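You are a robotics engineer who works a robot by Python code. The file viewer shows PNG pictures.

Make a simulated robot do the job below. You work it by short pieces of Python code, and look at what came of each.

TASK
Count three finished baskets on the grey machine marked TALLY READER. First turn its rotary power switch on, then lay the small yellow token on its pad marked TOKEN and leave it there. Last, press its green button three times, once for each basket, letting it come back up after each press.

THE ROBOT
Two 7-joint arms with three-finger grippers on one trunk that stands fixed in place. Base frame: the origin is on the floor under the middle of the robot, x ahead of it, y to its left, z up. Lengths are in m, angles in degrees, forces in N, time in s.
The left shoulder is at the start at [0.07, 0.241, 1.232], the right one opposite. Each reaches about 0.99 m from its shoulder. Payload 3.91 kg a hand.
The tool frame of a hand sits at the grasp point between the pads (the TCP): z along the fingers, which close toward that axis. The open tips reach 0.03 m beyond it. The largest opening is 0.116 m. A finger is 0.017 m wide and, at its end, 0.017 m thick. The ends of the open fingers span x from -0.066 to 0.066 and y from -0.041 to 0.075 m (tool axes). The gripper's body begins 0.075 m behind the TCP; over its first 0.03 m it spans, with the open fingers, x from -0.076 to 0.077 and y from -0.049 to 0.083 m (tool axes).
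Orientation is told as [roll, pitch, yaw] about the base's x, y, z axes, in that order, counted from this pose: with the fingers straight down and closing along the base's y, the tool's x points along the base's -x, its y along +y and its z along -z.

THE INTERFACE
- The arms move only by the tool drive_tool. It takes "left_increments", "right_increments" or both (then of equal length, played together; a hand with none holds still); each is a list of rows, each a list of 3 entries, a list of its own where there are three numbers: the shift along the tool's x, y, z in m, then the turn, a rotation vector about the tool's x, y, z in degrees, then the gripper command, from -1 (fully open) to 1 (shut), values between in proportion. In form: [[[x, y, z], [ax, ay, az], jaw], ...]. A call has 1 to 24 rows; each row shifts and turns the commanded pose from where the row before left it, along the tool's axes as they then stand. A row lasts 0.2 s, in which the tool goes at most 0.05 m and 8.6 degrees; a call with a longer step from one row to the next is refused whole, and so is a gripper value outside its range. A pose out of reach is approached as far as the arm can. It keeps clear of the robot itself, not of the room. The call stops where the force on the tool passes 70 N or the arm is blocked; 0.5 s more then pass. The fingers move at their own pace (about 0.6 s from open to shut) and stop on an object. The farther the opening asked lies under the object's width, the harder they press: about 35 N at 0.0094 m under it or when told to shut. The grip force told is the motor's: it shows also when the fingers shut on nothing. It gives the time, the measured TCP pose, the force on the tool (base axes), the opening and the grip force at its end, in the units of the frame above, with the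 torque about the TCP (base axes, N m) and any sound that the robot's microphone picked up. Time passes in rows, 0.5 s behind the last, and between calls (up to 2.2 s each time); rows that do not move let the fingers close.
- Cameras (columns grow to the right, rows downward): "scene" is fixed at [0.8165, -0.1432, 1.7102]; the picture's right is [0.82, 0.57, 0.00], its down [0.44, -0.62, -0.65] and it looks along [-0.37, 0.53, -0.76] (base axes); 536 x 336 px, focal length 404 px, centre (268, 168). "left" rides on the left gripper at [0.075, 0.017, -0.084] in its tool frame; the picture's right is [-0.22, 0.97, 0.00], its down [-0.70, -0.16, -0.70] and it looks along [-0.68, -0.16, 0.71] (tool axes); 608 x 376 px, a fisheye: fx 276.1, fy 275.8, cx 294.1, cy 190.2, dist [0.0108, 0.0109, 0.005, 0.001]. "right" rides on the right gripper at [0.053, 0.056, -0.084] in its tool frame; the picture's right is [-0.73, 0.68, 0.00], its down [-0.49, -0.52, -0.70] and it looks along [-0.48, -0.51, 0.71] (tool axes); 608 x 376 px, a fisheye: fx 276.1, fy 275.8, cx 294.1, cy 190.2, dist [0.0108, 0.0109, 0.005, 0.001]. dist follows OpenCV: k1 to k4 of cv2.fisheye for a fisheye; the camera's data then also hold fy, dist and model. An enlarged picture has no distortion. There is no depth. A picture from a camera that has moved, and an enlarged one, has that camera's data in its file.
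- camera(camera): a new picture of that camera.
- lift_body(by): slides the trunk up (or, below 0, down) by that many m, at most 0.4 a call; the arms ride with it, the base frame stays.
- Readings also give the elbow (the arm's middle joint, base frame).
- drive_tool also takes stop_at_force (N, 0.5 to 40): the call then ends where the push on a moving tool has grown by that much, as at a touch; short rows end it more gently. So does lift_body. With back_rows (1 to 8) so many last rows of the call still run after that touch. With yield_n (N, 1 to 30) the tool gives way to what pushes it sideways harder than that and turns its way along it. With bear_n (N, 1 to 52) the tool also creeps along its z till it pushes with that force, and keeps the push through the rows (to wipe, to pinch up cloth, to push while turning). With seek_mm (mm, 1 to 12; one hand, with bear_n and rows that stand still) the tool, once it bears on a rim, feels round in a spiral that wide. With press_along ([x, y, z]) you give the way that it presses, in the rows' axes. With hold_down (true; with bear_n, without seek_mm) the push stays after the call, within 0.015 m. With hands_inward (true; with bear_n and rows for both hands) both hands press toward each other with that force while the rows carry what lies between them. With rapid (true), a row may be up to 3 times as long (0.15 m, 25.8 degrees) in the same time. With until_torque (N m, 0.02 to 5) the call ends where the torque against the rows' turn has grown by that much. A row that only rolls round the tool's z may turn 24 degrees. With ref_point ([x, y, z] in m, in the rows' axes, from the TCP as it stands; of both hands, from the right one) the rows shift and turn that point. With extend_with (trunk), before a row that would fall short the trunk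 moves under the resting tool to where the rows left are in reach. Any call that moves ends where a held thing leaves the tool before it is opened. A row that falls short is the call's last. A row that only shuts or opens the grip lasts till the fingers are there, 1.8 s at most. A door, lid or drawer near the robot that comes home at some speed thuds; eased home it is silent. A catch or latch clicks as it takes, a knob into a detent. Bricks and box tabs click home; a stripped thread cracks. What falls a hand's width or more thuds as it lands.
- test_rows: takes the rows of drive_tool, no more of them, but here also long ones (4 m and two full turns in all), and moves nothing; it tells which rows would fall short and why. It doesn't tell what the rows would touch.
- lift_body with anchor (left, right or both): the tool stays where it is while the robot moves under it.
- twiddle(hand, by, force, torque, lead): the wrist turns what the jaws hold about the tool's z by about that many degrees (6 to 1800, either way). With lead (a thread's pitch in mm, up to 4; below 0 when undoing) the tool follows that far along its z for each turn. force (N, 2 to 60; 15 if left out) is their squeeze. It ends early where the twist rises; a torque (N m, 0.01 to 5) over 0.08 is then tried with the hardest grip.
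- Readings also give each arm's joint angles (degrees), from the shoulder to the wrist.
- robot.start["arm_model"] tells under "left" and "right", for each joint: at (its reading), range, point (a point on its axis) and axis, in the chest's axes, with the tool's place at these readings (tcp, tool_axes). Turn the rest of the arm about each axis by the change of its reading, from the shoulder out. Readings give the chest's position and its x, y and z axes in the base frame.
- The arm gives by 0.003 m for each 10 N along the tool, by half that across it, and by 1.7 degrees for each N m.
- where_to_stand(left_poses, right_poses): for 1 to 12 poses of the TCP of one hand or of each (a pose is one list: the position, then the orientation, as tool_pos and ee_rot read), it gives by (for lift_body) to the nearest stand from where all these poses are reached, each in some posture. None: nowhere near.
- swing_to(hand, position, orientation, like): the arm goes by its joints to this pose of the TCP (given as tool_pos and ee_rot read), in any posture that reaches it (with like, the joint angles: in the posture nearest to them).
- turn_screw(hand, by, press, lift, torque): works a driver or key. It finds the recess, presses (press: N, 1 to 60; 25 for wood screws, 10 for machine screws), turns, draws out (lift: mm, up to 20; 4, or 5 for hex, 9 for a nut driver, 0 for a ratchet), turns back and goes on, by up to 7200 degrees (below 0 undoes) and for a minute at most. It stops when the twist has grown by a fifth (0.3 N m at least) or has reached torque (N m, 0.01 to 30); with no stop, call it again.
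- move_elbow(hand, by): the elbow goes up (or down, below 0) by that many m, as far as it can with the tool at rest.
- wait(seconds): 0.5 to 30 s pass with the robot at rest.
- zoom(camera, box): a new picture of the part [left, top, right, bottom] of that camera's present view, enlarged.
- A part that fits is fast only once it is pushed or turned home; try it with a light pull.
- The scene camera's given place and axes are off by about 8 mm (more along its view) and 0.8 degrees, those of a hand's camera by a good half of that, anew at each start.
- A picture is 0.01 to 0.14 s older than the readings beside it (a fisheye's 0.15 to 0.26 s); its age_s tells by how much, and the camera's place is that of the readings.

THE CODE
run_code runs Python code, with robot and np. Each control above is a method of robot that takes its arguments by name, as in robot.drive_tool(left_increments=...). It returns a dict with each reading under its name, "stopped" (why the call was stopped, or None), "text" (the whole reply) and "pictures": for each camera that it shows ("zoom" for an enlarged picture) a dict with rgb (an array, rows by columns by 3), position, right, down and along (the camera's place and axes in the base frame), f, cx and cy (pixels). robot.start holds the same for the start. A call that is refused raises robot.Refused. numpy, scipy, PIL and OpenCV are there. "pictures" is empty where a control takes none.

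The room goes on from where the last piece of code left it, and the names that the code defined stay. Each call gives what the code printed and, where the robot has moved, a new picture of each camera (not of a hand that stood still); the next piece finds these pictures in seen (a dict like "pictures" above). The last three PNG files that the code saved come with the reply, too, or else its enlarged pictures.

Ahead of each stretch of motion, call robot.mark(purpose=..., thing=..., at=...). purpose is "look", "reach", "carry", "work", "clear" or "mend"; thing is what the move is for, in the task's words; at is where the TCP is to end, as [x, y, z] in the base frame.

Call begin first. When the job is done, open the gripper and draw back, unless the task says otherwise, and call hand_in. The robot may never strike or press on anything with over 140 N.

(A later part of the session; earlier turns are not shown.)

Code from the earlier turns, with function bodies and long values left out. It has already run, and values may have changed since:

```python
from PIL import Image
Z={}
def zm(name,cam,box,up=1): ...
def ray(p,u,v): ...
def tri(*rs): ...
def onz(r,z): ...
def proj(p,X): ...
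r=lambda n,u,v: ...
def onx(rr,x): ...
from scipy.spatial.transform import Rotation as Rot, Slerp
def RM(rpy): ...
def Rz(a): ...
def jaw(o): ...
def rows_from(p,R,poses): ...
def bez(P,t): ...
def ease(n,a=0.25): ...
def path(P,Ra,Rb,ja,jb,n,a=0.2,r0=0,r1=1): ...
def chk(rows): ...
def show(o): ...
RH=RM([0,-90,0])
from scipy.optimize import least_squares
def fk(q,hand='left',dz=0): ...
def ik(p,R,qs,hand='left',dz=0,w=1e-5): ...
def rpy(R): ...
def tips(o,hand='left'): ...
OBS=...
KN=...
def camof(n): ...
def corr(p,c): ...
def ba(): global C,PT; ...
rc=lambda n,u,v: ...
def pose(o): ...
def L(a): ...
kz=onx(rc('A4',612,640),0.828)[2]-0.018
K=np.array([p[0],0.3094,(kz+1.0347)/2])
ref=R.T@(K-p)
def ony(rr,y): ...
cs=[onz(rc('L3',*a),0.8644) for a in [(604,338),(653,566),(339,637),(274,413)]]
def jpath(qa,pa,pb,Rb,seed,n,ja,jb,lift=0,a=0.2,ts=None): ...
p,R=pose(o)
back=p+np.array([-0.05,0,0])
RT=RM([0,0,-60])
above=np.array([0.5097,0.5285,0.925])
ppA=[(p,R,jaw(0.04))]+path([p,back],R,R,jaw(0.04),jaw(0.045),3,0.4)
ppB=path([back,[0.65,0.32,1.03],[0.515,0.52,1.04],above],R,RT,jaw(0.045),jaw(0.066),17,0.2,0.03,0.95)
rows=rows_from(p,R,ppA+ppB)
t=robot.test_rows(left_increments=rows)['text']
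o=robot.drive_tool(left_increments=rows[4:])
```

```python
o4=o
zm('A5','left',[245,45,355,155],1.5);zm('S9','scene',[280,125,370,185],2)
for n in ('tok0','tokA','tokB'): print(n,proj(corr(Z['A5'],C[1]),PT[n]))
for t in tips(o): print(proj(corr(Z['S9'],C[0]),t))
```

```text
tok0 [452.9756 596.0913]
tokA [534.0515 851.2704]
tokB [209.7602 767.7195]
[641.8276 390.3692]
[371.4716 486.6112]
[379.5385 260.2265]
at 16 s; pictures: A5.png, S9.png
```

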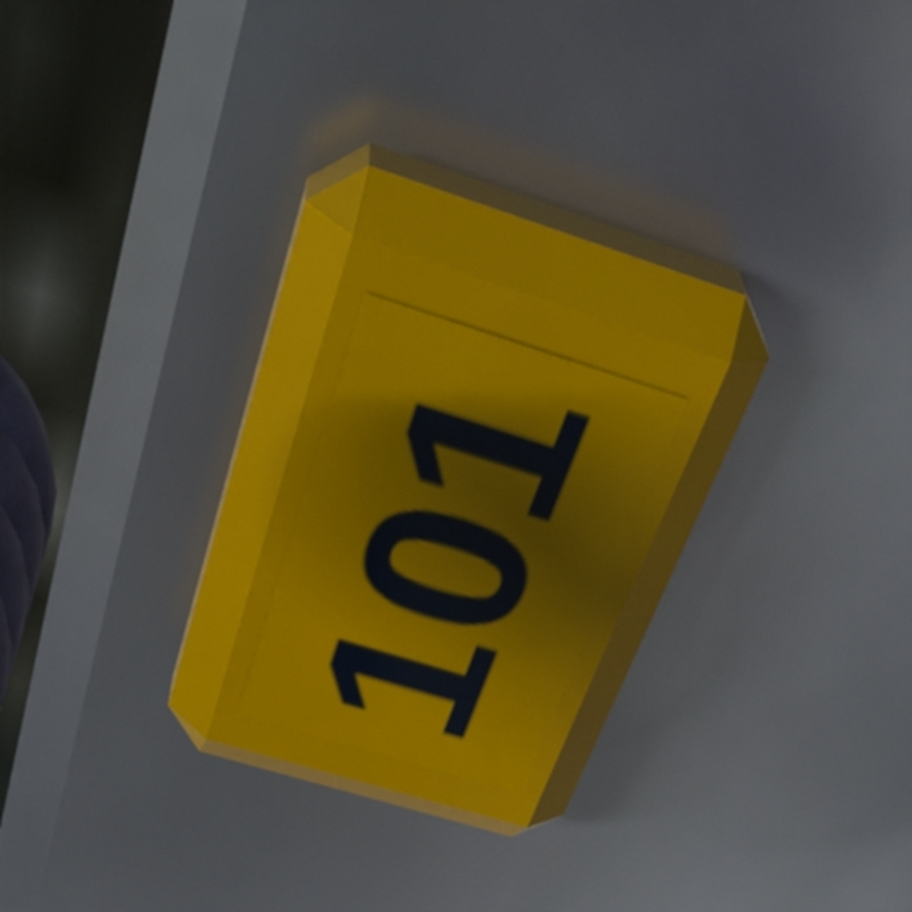

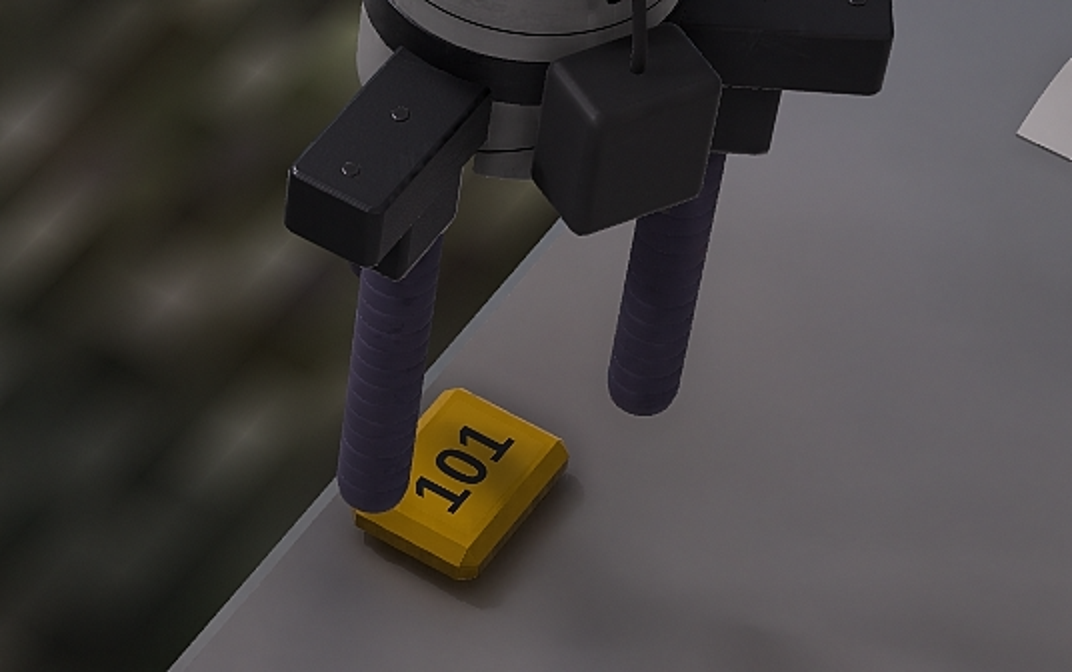

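```python
OBS['tok0'].append(('A5',446,568));OBS['tokA'].append(('A5',528,826));OBS['tokB'].append(('A5',207,740))
OBS['tokC']=[('L3',604,338),('A5',352,232)];OBS['tokD']=[('L3',653,566),('A5',730,360),('S2',686,273)]
OBS['onN']=[OBS['onN'][0],OBS['onN'][2]]
t4=tips(o4);KN+=[(t4[0],'S9',644,381),(t4[1],'S9',373,477)]
ba()
print(np.mean([PT['tok'+k] for k in 'ABCD'],0))
```

```text
[[ 0.0019  0.003   0.014   0.0025 -0.004  -0.0134]
 [-0.0003 -0.0035 -0.0018 -0.0009  0.0006 -0.0057]
 [-0.0008 -0.0017  0.0021  0.0034 -0.0021 -0.0033]]
[0.4 0.1 0.3 0.2 0.2 0.1 0.2 0.4 0.2 0.1 0.5 0.4 0.2 0.  0.1 0.2 0.4 0.  0.2 0.2 0.1 0.8 0.9 0.5 0.6 0.4 0.5 0.3 0.  0.  0.3 0.2 0.4 0.4 0.2 0.1 0.2 0.1 0.8
 0.5 0.3 0.2 0.1 1.1 0.9 0.8 0.1 0.1 0.3 1.2 1.  0.8 0.6 0.7 0.3 0.6 0.7]
Lw [0.6892 0.3303 0.89  ]
Lb [0.7889 0.3301 0.8898]
Rw [0.6888 0.1904 0.8888]
Rb [0.7893 0.1902 0.8892]
tok0 [0.509  0.5314 0.8613]
tokA [0.5234 0.5107 0.8616]
tokB [0.4947 0.5102 0.8611]
btn [0.8446 0.2098 1.0334]
mtop [0.8277 0.31   1.052 ]
mbot [0.8273 0.3101 1.0399]
onN [0.8581 0.2748 1.038 ]
lamp [0.855  0.1589 1.1122]
screw [0.8583 0.1441 1.1599]
scrBR [0.8571 0.1452 0.9796]
tokC [0.4948 0.5532 0.861 ]
tokD [0.5236 0.5532 0.8611]
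[0.5091 0.5318 0.8612]
at 16 s; pictures: none, as the robot has not moved
```

```python
p,R=pose(o)
gt=np.array([0.5091,0.5296,0.8808])
pp=path([p,[gt[0],gt[1],0.91],gt],R,RT,jaw(0.066),jaw(0.062),5,0.4)
rows=rows_from(p,R,pp)+[[[0,0,0],[0,0,0],jaw(0.040)]];chk(rows)
robot.mark(purpose='reach',thing='small yellow token',at=L(gt))
o=robot.drive_tool(left_increments=rows);show(o)
zm('A6','left',[230,90,380,240],1.5);zm('S10','scene',[280,135,370,195],2)
```

```text
6 0.014286162691375313 0.11052782047537543
{'stopped': None, 't': 17.4, 'left_tool_pos': [0.5072, 0.5304, 0.8809], 'left_ee_rot': [-0.1, 0.1, -59.7], 'left_ft_force': [-0.4, -0.5, 1.7], 'left_torque': [0.03, 0.0, 0.04], 'left_opening': 0.0431, 'left_grip_force': 13.1, 'left_joint angles': [133.8, 26.0, -22.3, 100.6, 7.2, -32.1, -84.4], 'left_elbow': [0.3261, 0.4153, 1.4366], "left joints allow a turn about the tool's z of": [150.0, -290.0]}
at 17 s; pictures: scene, left, A6.png, S10.png
```

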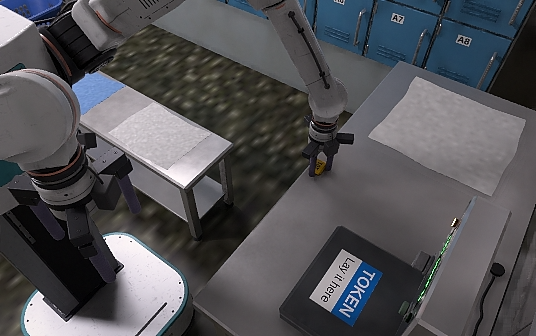

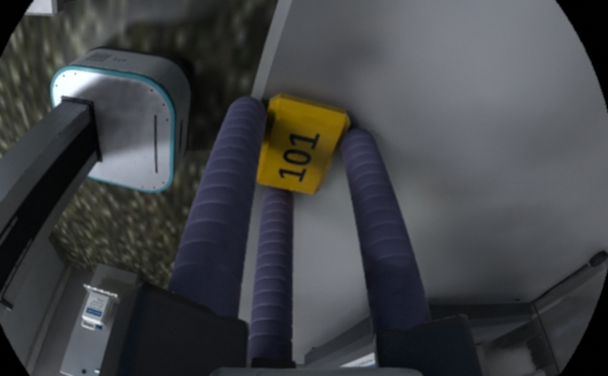

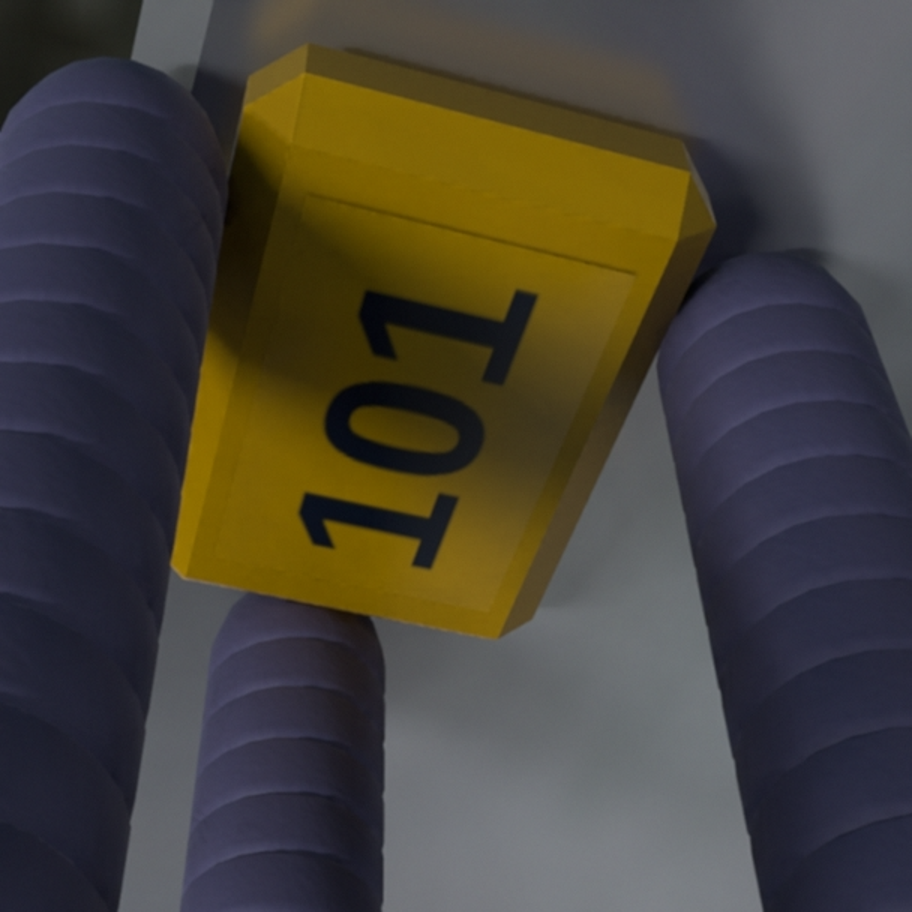

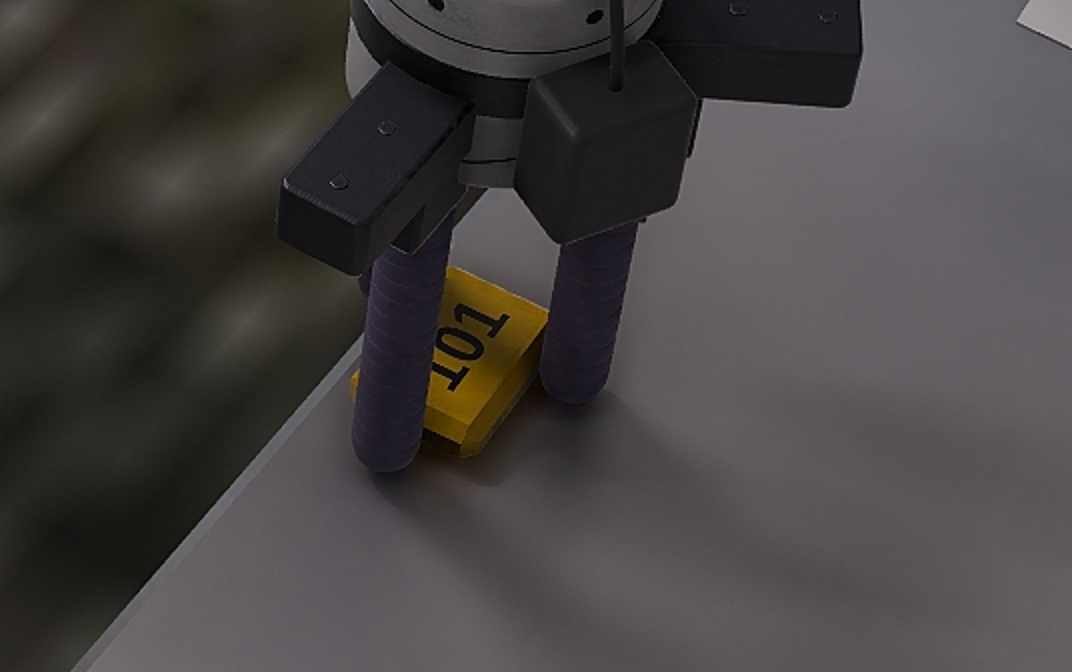

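```python
TM=np.array([[.0144,-.0214,.006],[-.0144,-.0214,.006],[-.0144,.0214,.006],[.0144,.0214,.006]])
def tokpose(n,uv,x0):
    pc=corr(Z[n],C[camof(n)])
    f=lambda x: np.concatenate([proj(pc,x[:3]+Rot.from_rotvec(x[3:]).apply(m))-u for m,u in zip(TM,uv)])
    s=least_squares(f,x0);return s.x[:3],Rot.from_rotvec(s.x[3:]).as_euler('xyz',degrees=True),np.abs(s.fun).max()
print(tokpose('A6',[(501,637),(188,578),(293,143),(678,237)],np.r_[0.509,0.532,0.856,0,0,0]))
print(tokpose('A5',[(528,826),(207,740),(352,232),(730,360)],np.r_[0.509,0.532,0.856,0,0,0]))
print(tri(rc('A6',501,637),rc('S10',470,421)))
```

```text
(array([0.5077, 0.5342, 0.8568]), array([-0.1476,  0.1478,  2.8358]), np.float64(0.8389913001989271))
(array([0.509 , 0.5321, 0.8556]), array([-0.2252, -0.0732, -0.0616]), np.float64(0.9924097832545158))
(array([0.5226, 0.5136, 0.863 ]), [0.0005542540737450888, 0.0005542540737449783])
at 17 s; pictures: none, as the robot has not moved
```

```python
p,R=pose(o)
for a in [(320,198),(316,258)]: print(onx(rc('S10',*a),p[0])-p)
for a in [(140,528),(484,48)]: print('pad',onz(rc('S3',*a),0.8895))
for a in [(428,692),(538,612),(642,598)]: print('pad',onz(rc('L1',*a),0.8895))
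RP=RM([0,0,-40]);ab2=np.array([0.728,0.257,0.933])
pp=path([p,p+[0,0,0.13],[0.70,0.29,1.03],ab2],R,RP,jaw(0.04),jaw(0.04),16,0.25,0.1,0.9)
rows=rows_from(p,R,pp);chk(rows)
for a,B,j in pp: print(a)
print(robot.test_rows(left_increments=rows)['text'])
```

```text
[ 0.     -0.0788  0.1058]
[ 0.     -0.0775  0.0855]
pad [0.6587 0.1343 0.8895]
pad [0.6605 0.377  0.8895]
pad [0.9377 0.139  0.8895]
pad [0.8826 0.2292 0.8895]
pad [0.8828 0.2851 0.8895]
16 0.04139565077558394 2.052126597148604
[0.5073 0.5303 0.8849]
[0.5082 0.5292 0.8966]
[0.512  0.5244 0.9145]
[0.5216 0.5124 0.9366]
[0.5378 0.4923 0.9575]
[0.5582 0.4669 0.9737]
[0.5817 0.4376 0.9853]
[0.6071 0.4061 0.9921]
[0.633  0.3739 0.9942]
[0.6583 0.3425 0.9915]
[0.6817 0.3136 0.9841]
[0.7019 0.2887 0.9718]
[0.7161 0.2714 0.9572]
[0.7237 0.2622 0.9445]
[0.7271 0.2581 0.936 ]
[0.728 0.257 0.933]
every row is in reach
at 17 s; pictures: scene
```

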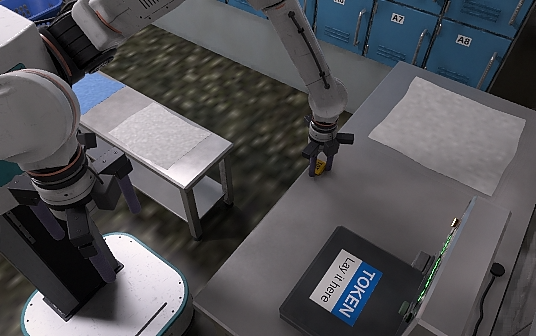

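```python
RP=RM([0,0,-60]);ab2=np.array([0.731,0.2565,0.932])
pp=path([p,p+[0,0,0.11],[0.71,0.28,1.01],ab2],R,RP,jaw(0.04),jaw(0.04),15,0.27,0.1,0.9)
rows=rows_from(p,R,pp);chk(rows)
robot.mark(purpose='carry',thing='small yellow token',at=[0.731,0.2565,0.92])
o=robot.drive_tool(left_increments=rows);show(o)
zm('A7','left',[230,90,380,240],1.5);zm('S11','scene',[300,200,460,320],2)
```

```text
15 0.046426605185996894 0.037867880393637046
{'stopped': None, 't': 21.3, 'left_tool_pos': [0.7329, 0.2551, 0.9324], 'left_ee_rot': [0.1, 0.1, -60.2], 'left_ft_force': [0.0, -0.2, -0.1], 'left_torque': [0.02, 0.02, 0.01], 'left_opening': 0.0431, 'left_grip_force': 12.6, 'left_joint angles': [119.5, -2.4, -5.5, 69.6, 23.2, -58.4, -50.0], 'left_elbow': [0.4108, 0.2299, 1.386], "left joints allow a turn about the tool's z of": [160.0, -230.0]}
at 21 s; pictures: scene, left, A7.png, S11.png
```

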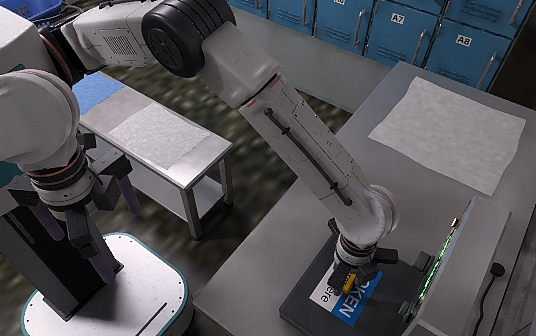

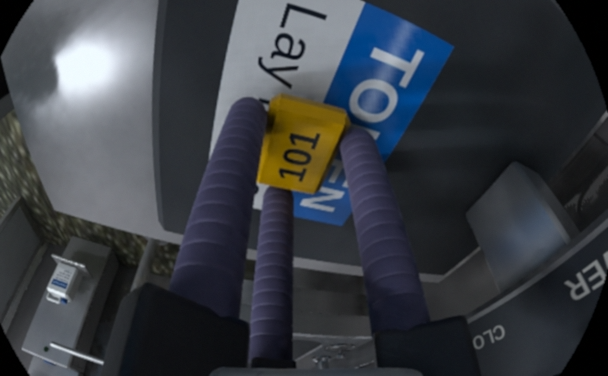

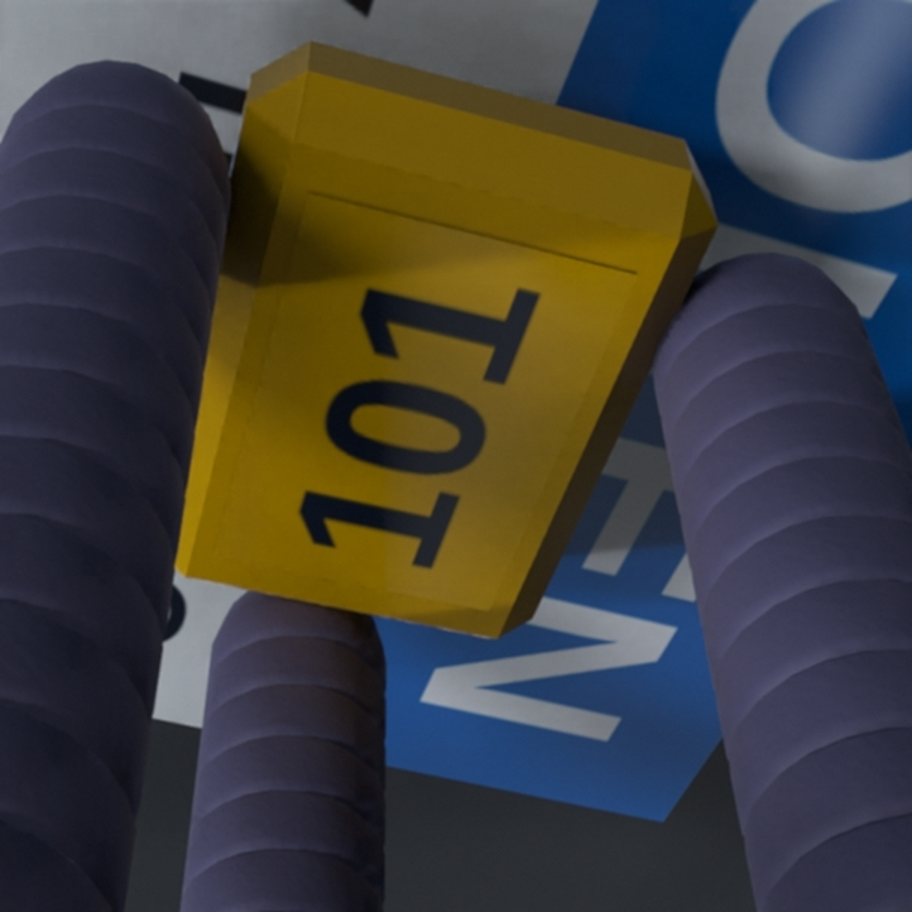

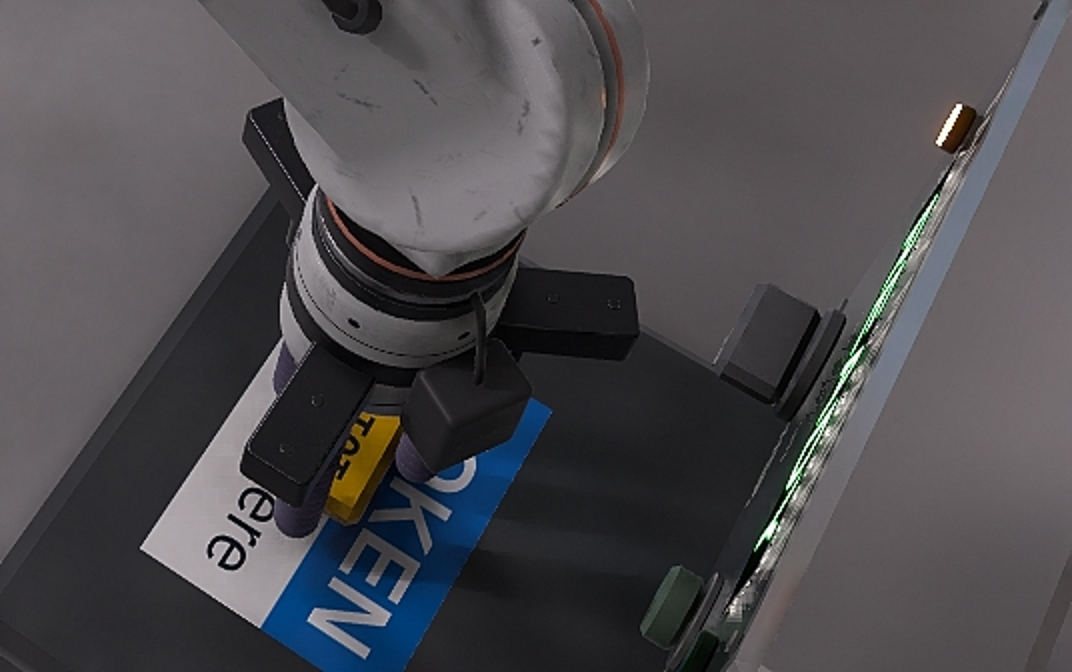

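```python
robot.mark(purpose='carry',thing='small yellow token',at=[0.733,0.255,0.92])
rows=[[[0,0,d],[0,0,0],jaw(0.04)] for d in (0.004,0.004,0.002,0.0015,0.001,0.001,0.001,0.001,0.001)]
o=robot.drive_tool(left_increments=rows,stop_at_force=2.0);show(o)
```

```text
{'stopped': "stopped in row 7 (left hand): the force on the tool changed by as much as was asked; the commanded pose now lies on the row's line, as far along as the tool got", 't': 23.2, 'left_tool_pos': [0.7321, 0.2558, 0.9196], 'left_ee_rot': [0.1, 0.1, -60.2], 'left_ft_force': [-0.5, 0.5, 0.5], 'left_torque': [-0.04, 0.03, 0.01], 'left_opening': 0.0431, 'left_grip_force': 11.9, 'left_joint angles': [118.3, -2.3, -5.4, 69.3, 22.9, -57.3, -50.3], 'left_elbow': [0.4107, 0.229, 1.3796], "left joints allow a turn about the tool's z of": [160.0, -240.0]}
at 23 s; pictures: scene, left
```

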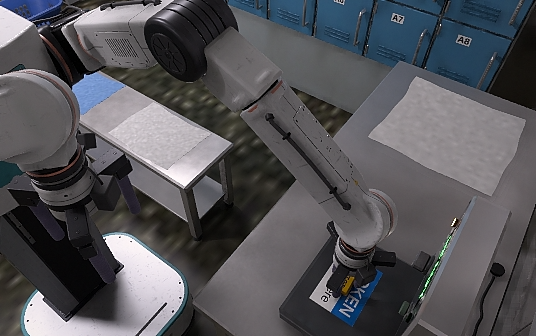

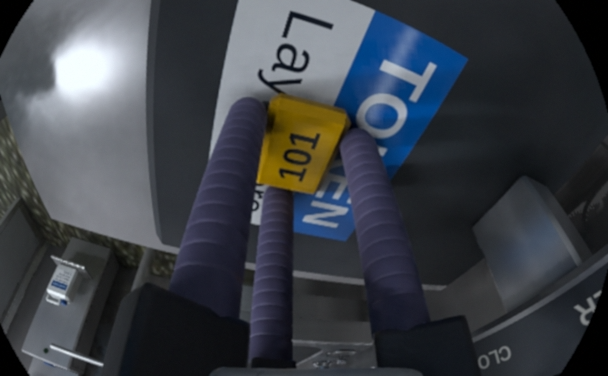

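```python
p,R=pose(o)
up_=p+np.array([-0.004,0,0.04])
preb=np.array([0.792,0.2098,1.0335])
ppA=[(p,R,jaw(0.062))]+path([p,p+[0,0,0.025],up_],R,R,jaw(0.062),jaw(0.062),3,0.4)
opts={}
for roll in (45,60,75):
  for mi,mid in enumerate(([0.72,0.23,1.03],[0.73,0.22,1.033])):
    RB=RH@Rz(roll)
    ppB=path([up_,mid,preb],R,RB,jaw(0.062),1.3,14,0.2,0,1)
    rows=rows_from(p,R,ppA+ppB);chk(rows);opts[roll,mi]=rows
    print(roll,mid,robot.test_rows(left_increments=rows+[[[0,0,0.035],[0,0,0],1]])['text'][:150])
    q=np.array(o['left_joint angles']);qs=[]
    for a,B,j in ppA+ppB:
        q,e=ik(a,B,q);qs.append(q)
    print(np.array(qs)[:,4].round(0),np.array(qs)[:,5].round(0))
```

```text
18 0.021927001355172757 8.113205813957583
45 [0.72, 0.23, 1.03] every row is in reach
[ 23.  23.  23.  23.  23.  22.  21.  19.  17.  13.   7.  -0.  -7. -13. -18. -22. -24. -24.] [-58. -59. -60. -61. -58. -51. -39. -26. -12.   1.  15.  28.  41.  53.  66.  76.  82.  84.]
18 0.021927001355172757 8.113205813957583
45 [0.73, 0.22, 1.033] every row is in reach
[ 23.  23.  23.  23.  23.  22.  21.  20.  17.  13.   7.   1.  -6. -12. -18. -21. -23. -24.] [-58. -59. -60. -61. -58. -51. -39. -26. -13.   0.  14.  27.  40.  53.  65.  76.  82.  84.]
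18 0.021927001355172757 8.022215370702407
60 [0.72, 0.23, 1.03] every row is in reach
[ 23.  23.  23.  23.  23.  22.  20.  18.  15.  11.   6.  -0.  -6. -10. -14. -17. -18. -18.] [-58. -59. -60. -61. -58. -51. -39. -25. -12.   1.  15.  28.  41.  53.  66.  76.  81.  83.]
18 0.021927001355172757 8.022215370702407
60 [0.73, 0.22, 1.033] every row is in reach
[ 23.  23.  23.  23.  23.  22.  20.  18.  15.  11.   6.   1.  -5. -10. -14. -16. -18. -18.] [-58. -59. -60. -61. -58. -51. -39. -26. -13.   0.  14.  27.  40.  53.  65.  75.  81.  83.]
18 0.021927001355172757 8.105433172842645
75 [0.72, 0.23, 1.03] every row is in reach
[ 23.  23.  23.  23.  23.  21.  19.  16.  13.   9.   5.   0.  -4.  -8. -10. -12. -12. -13.] [-58. -59. -60. -61. -58. -51. -39. -25. -12.   1.  14.  27.  40.  52.  64.  74.  80.  81.]
18 0.021927001355172757 8.105433172842645
75 [0.73, 0.22, 1.033] every row is in reach
[ 23.  23.  23.  23.  23.  22.  19.  17.  14.  10.   6.   1.  -3.  -7. -10. -11. -12. -12.] [-58. -59. -60. -61. -58. -51. -39. -26. -13.   0.  13.  26.  39.  52.  64.  74.  79.  81.]
at 23 s; pictures: scene
```

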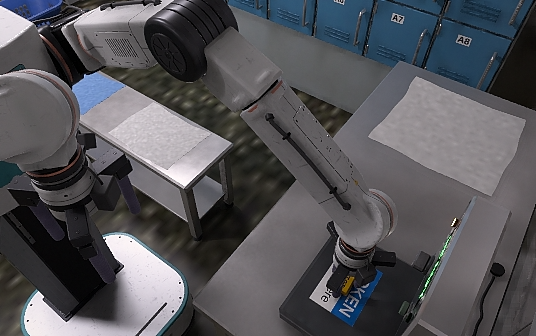

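```python
rows=opts[60,1];RB=RH@Rz(60)
robot.mark(purpose='clear',thing='small yellow token',at=L(up_))
o=robot.drive_tool(left_increments=rows[:4]);show(o)
assert o['stopped'] is None and o['left_opening']>0.055
robot.mark(purpose='reach',thing='green button',at=L(preb))
o=robot.drive_tool(left_increments=rows[4:]);show(o)
zm('A8','left',[230,50,380,200],1.5);zm('S12','scene',[330,255,450,335],2)
```

```text
{'stopped': None, 't': 24.7, 'left_tool_pos': [0.7277, 0.2567, 0.9599], 'left_ee_rot': [0.0, 0.1, -60.2], 'left_ft_force': [-0.1, 0.6, 0.1], 'left_torque': [0.01, -0.01, -0.03], 'left_opening': 0.0621, 'left_grip_force': 0.0, 'left_joint angles': [123.0, -2.2, -5.1, 71.7, 22.9, -60.1, -49.2], 'left_elbow': [0.3965, 0.233, 1.4036], "left joints allow a turn about the tool's z of": [170.0, -210.0]}
{'stopped': None, 't': 27.9, 'left_tool_pos': [0.7896, 0.2111, 1.0339], 'left_ee_rot': [90.3, -30.0, -90.4], 'left_ft_force': [-0.1, 0.5, -0.1], 'left_torque': [-0.03, -0.02, 0.0], 'left_opening': 0.0082, 'left_grip_force': 34.9, 'left_joint angles': [121.1, -4.6, 0.5, 102.0, -20.4, 84.7, -83.9], 'left_elbow': [0.4037, 0.21, 1.3933], "left joints allow a turn about the tool's z of": [40.0, -360.0]}
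at 29 s; pictures: scene, left, A8.png, S12.png
```

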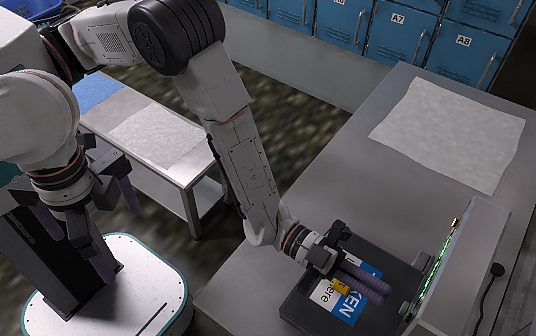

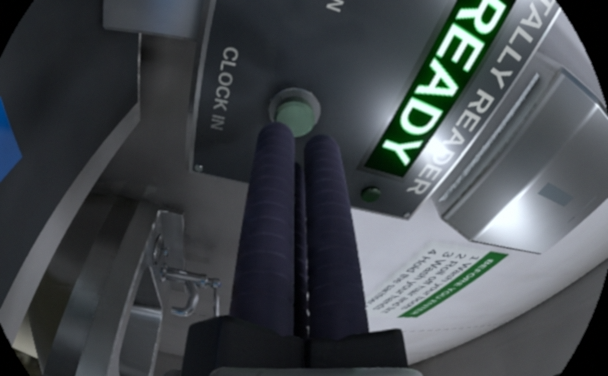

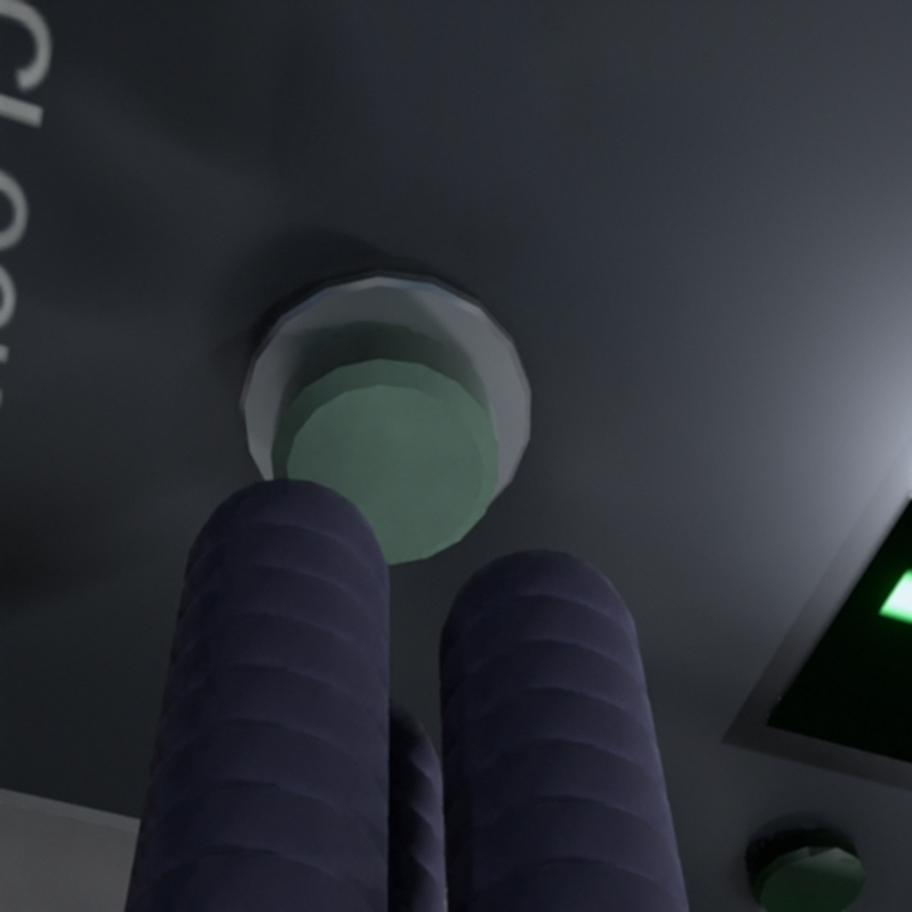

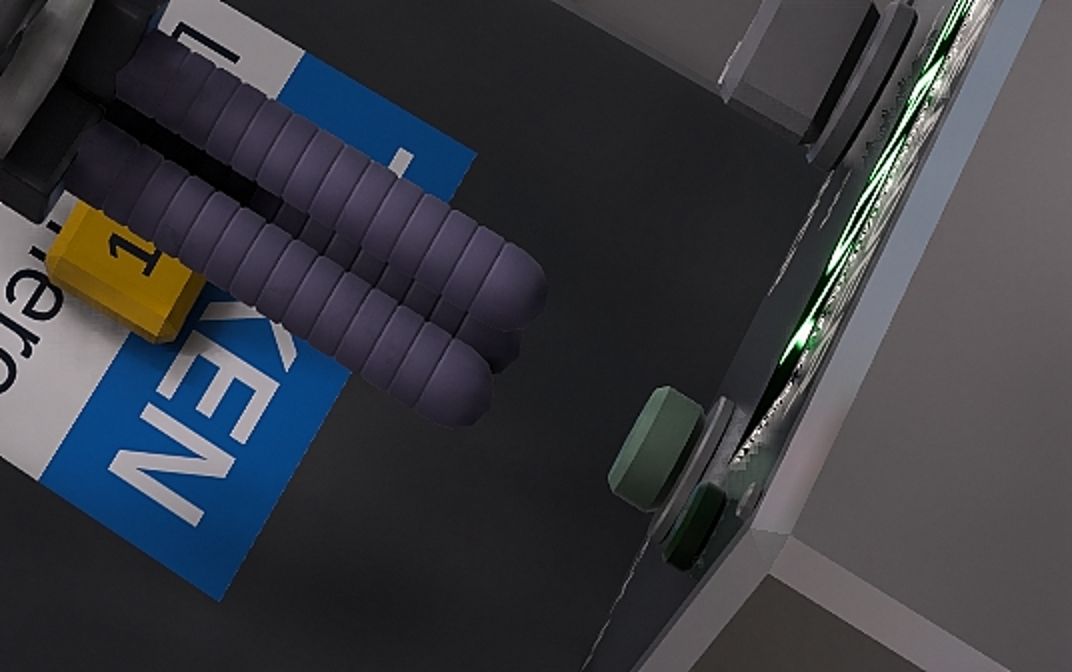

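```python
b,e=tri(rc('A8',386,473),rc('A2',463,573),rc('L2',224,462),rc('S12',633,437));print(b,e)
b=onx(rc('A8',386,473),b[0]);print(b)
assert np.linalg.norm(b-PT['btn'])<0.004
p,R=pose(o)
tipv=np.array([0.0126*np.cos(np.radians(330)),0.0126*np.sin(np.radians(330)),0.03])
touch=b-RB@tipv;print(touch)
st=touch-np.array([0.004,0,0])
rows=rows_from(p,R,path([p,st-[0.01,0,0],st],R,RB,1,1,5,0))
rows+=[[[0,0,0.002],[0,0,0],1]]*7+[[[0,0,-0.007],[0,0,0],1]]*2
robot.mark(purpose='work',thing='green button',at=L(touch+[0.005,0,0]))
o=robot.drive_tool(left_increments=rows,stop_at_force=12,back_rows=2);print(o['text'])
```

```text
[0.845  0.2102 1.0333] [0.0013996123190795774, 0.0009155464577438089, 0.000850009593424893, 0.0007575843033123716]
[0.845  0.2116 1.0339]
[0.815  0.2053 1.0448]
t: 32.2
left_tool_pos: [0.8109, 0.2028, 1.0462]
left_ee_rot: [90.0, -30.0, -89.8]
left_ft_force: [0.9, 0.5, 0.2]
left_torque: [0.01, 0.04, -0.03]
left_opening: 0.0082
left_grip_force: 34.8
left_joint angles: [121.5, -3.8, 2.0, 98.8, -17.8, 79.9, -84.4]
left_elbow: [0.4003, 0.2136, 1.3954]
right_tool_pos: [0.433, -0.0284, 1.1944]
right_ee_rot: [0.0, 0.0, -0.1]
right_ft_force: [0.3, -0.9, -0.1]
right_torque: [-0.01, 0.0, 0.01]
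right_opening: 0.1162
right_grip_force: 0.0
right_joint angles: [133.3, 30.6, 74.2, 116.0, 96.3, 98.8, -132.6]
right_elbow: [0.317, -0.404, 1.4547]
left joints allow a turn about the tool's z of: [50.0, -360.0]
trunk travel left (down, up): [-0.768, 0.072]
chest position: [0.0045, 0.0009, 1.2316]
chest axes: [[1.0, -0.0001, -0.004], [0.0001, 1.0, 0.0002], [0.004, -0.0002, 1.0]]
heard: click
at 32 s; pictures: scene, left
```

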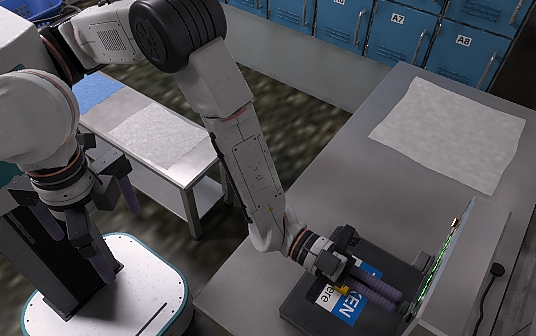

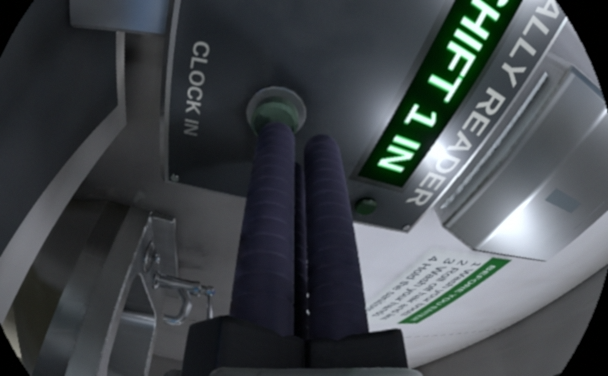

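```python
print(o['stopped'])
zm('S13','scene',[330,255,450,335],2);zm('A9','left',[230,60,330,160],1)
```

```text
None
at 35 s; pictures: S13.png, A9.png
```

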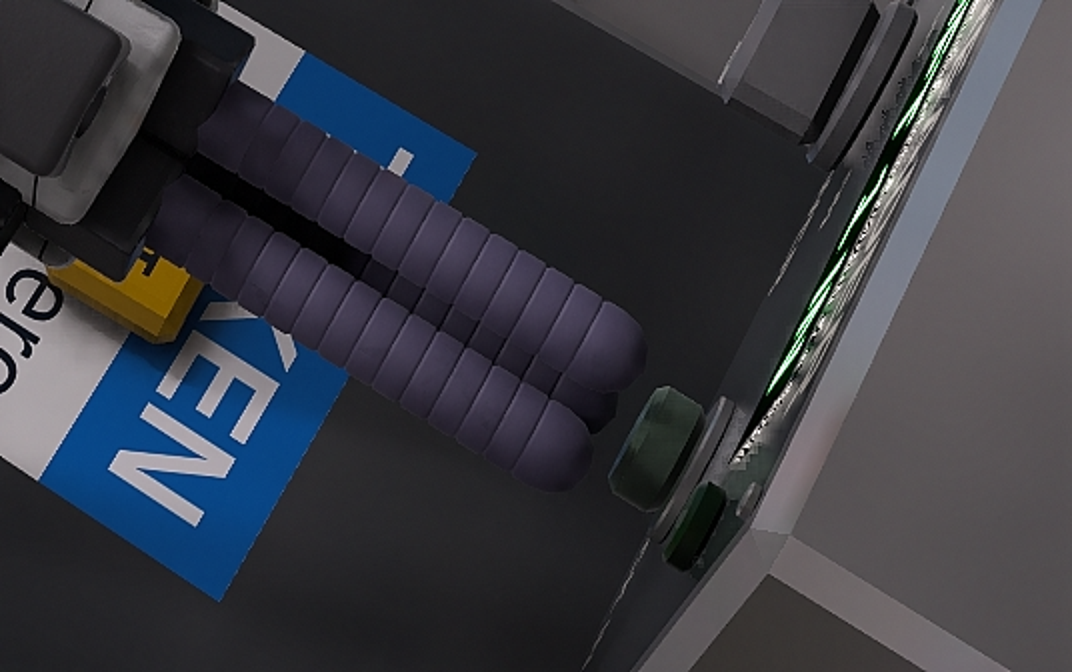

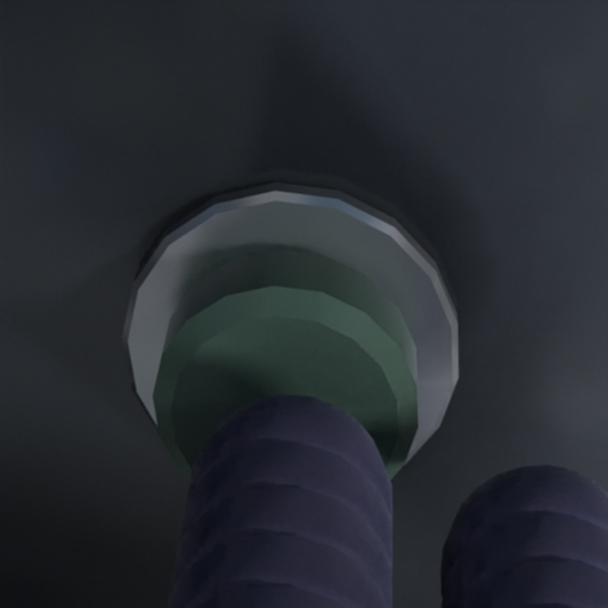

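```python
press=[[[0,0,0.002],[0,0,0],1]]*7+[[[0,0,-0.007],[0,0,0],1]]*2
robot.mark(purpose='work',thing='green button',at=L(o['left_tool_pos']))
o=robot.drive_tool(left_increments=press,stop_at_force=12,back_rows=2);show(o);print(o.get('heard'))
```

```text
{'stopped': None, 't': 37.3, 'left_tool_pos': [0.8127, 0.2049, 1.0451], 'left_ee_rot': [90.0, -30.0, -89.8], 'left_ft_force': [-0.2, 0.9, 0.4], 'left_torque': [-0.01, 0.04, -0.01], 'left_opening': 0.0082, 'left_grip_force': 35.2, 'left_joint angles': [121.3, -4.0, 1.8, 98.4, -17.8, 79.7, -84.0], 'left_elbow': [0.4011, 0.2164, 1.3964], "left joints allow a turn about the tool's z of": [50.0, -360.0]}
click
at 37 s; pictures: scene
```

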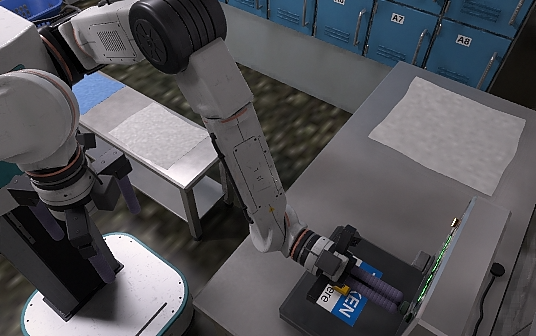

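```python
Image.fromarray(robot.camera(camera='left')['pictures']['left']['rgb']).save('l2.png')
zm('S14','scene',[330,255,450,335],2)
```

```text
at 40 s; pictures: l2.png, S14.png
```

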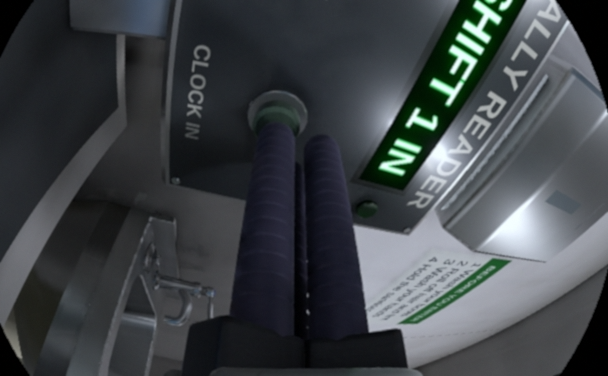

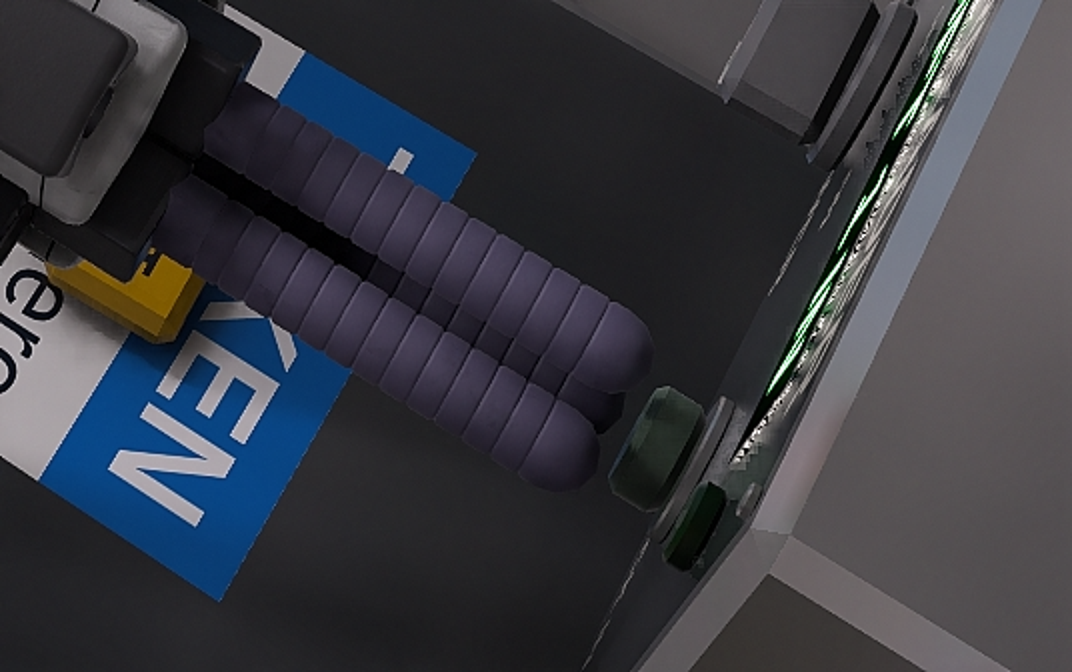

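```python
print(o['text'][-200:],list(o['pictures']))
for k,v in o['pictures'].items():
    if k!='right': Image.fromarray(v['rgb']).save('after2_'+k+'.png')
zm('A10','left',[330,0,570,240],1)
```

```text
: [50.0, -360.0]
trunk travel left (down, up): [-0.768, 0.072]
chest position: [0.0047, 0.001, 1.2316]
chest axes: [[1.0, -0.0001, -0.0041], [0.0001, 1.0, 0.0001], [0.0041, -0.0001, 1.0]]
heard: click []
at 42 s; pictures: A10.png
```

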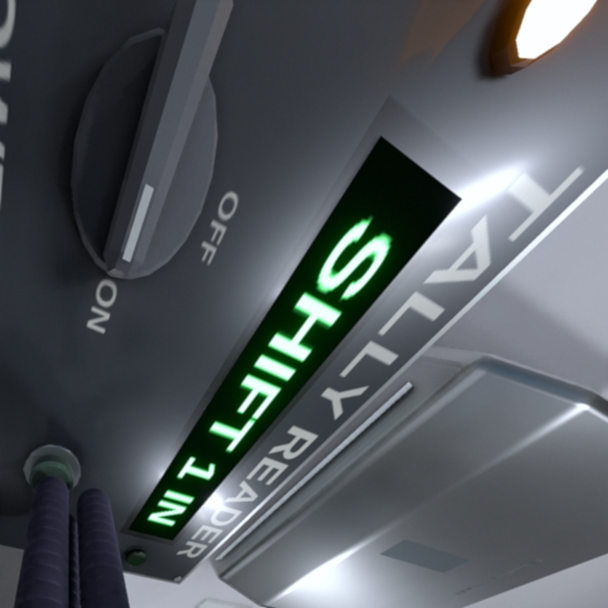

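```python
robot.mark(purpose='work',thing='green button',at=L(o['left_tool_pos']))
o=robot.drive_tool(left_increments=press,stop_at_force=12,back_rows=2);show(o);print(o.get('heard'))
Image.fromarray(robot.camera(camera='left')['pictures']['left']['rgb']).save('l3.png')
```

```text
{'stopped': None, 't': 44.2, 'left_tool_pos': [0.8127, 0.2046, 1.0463], 'left_ee_rot': [90.0, -30.0, -89.8], 'left_ft_force': [-0.4, 0.8, -0.7], 'left_torque': [-0.01, 0.01, -0.02], 'left_opening': 0.0082, 'left_grip_force': 35.2, 'left_joint angles': [121.3, -3.4, 2.3, 98.5, -18.0, 79.9, -84.8], 'left_elbow': [0.4028, 0.2181, 1.3971], "left joints allow a turn about the tool's z of": [50.0, -360.0]}
click
at 44 s; pictures: scene, l3.png
```

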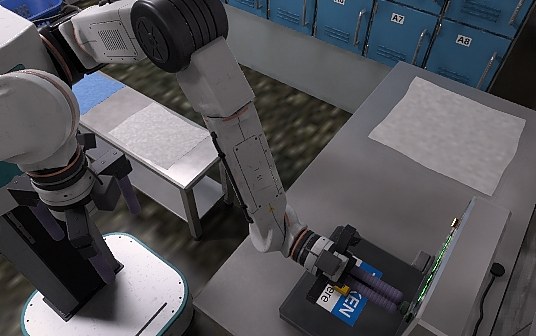

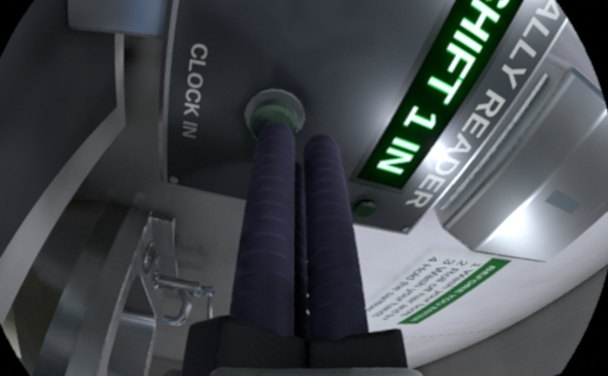

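```python
p,R=pose(o)
end=np.array([0.69,0.225,1.08])
pp=path([p,p+[-0.06,0,0],end],R,R,1,-1,7,0.3)
rows=rows_from(p,R,pp);chk(rows)
t=robot.test_rows(left_increments=rows)['text'];print(t);assert 'every row' in t
robot.mark(purpose='clear',thing='green button',at=L(end))
o=robot.drive_tool(left_increments=rows);show(o);print(o.get('heard'))
zm('S15','scene',[290,215,470,335],2);zm('A11','left',[150,0,450,200],1.3)
```

```text
7 0.02765771780581058 0.0
every row is in reach
{'stopped': None, 't': 48.5, 'left_tool_pos': [0.6904, 0.2258, 1.0829], 'left_ee_rot': [89.5, -30.1, -89.7], 'left_ft_force': [0.3, 0.4, 0.1], 'left_torque': [0.01, -0.02, 0.03], 'left_opening': 0.1155, 'left_grip_force': 0.0, 'left_joint angles': [133.8, -6.4, -0.7, 123.5, -24.3, 95.0, -84.5], 'left_elbow': [0.3583, 0.1991, 1.4623], "left joints allow a turn about the tool's z of": [20.0, -330.0]}
None
at 48 s; pictures: scene, left, S15.png, A11.png
```

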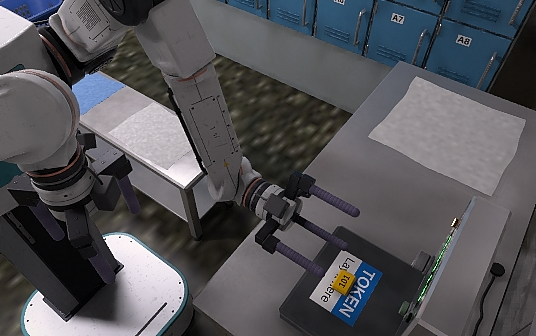

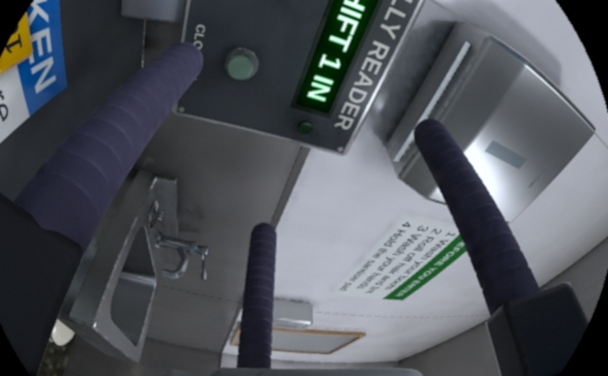

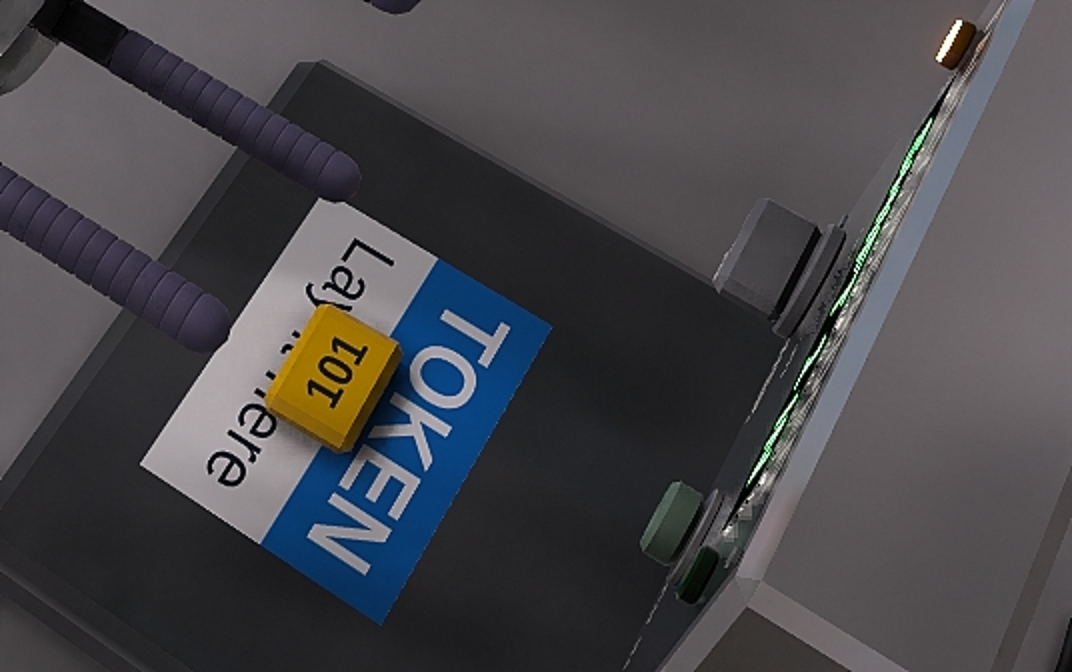

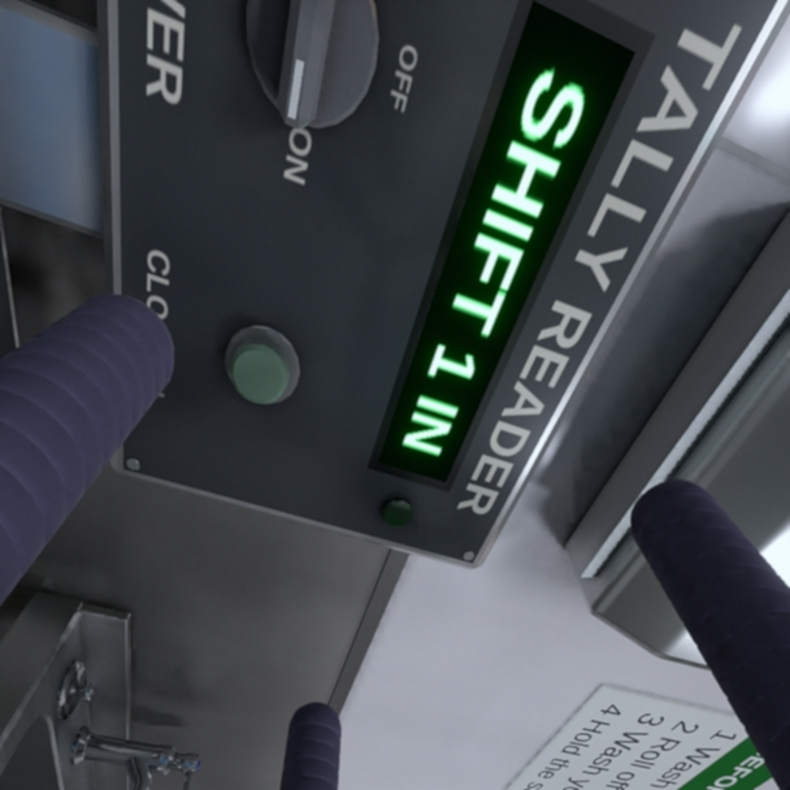

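Request:
hand_in()

```text
Handed in.
```

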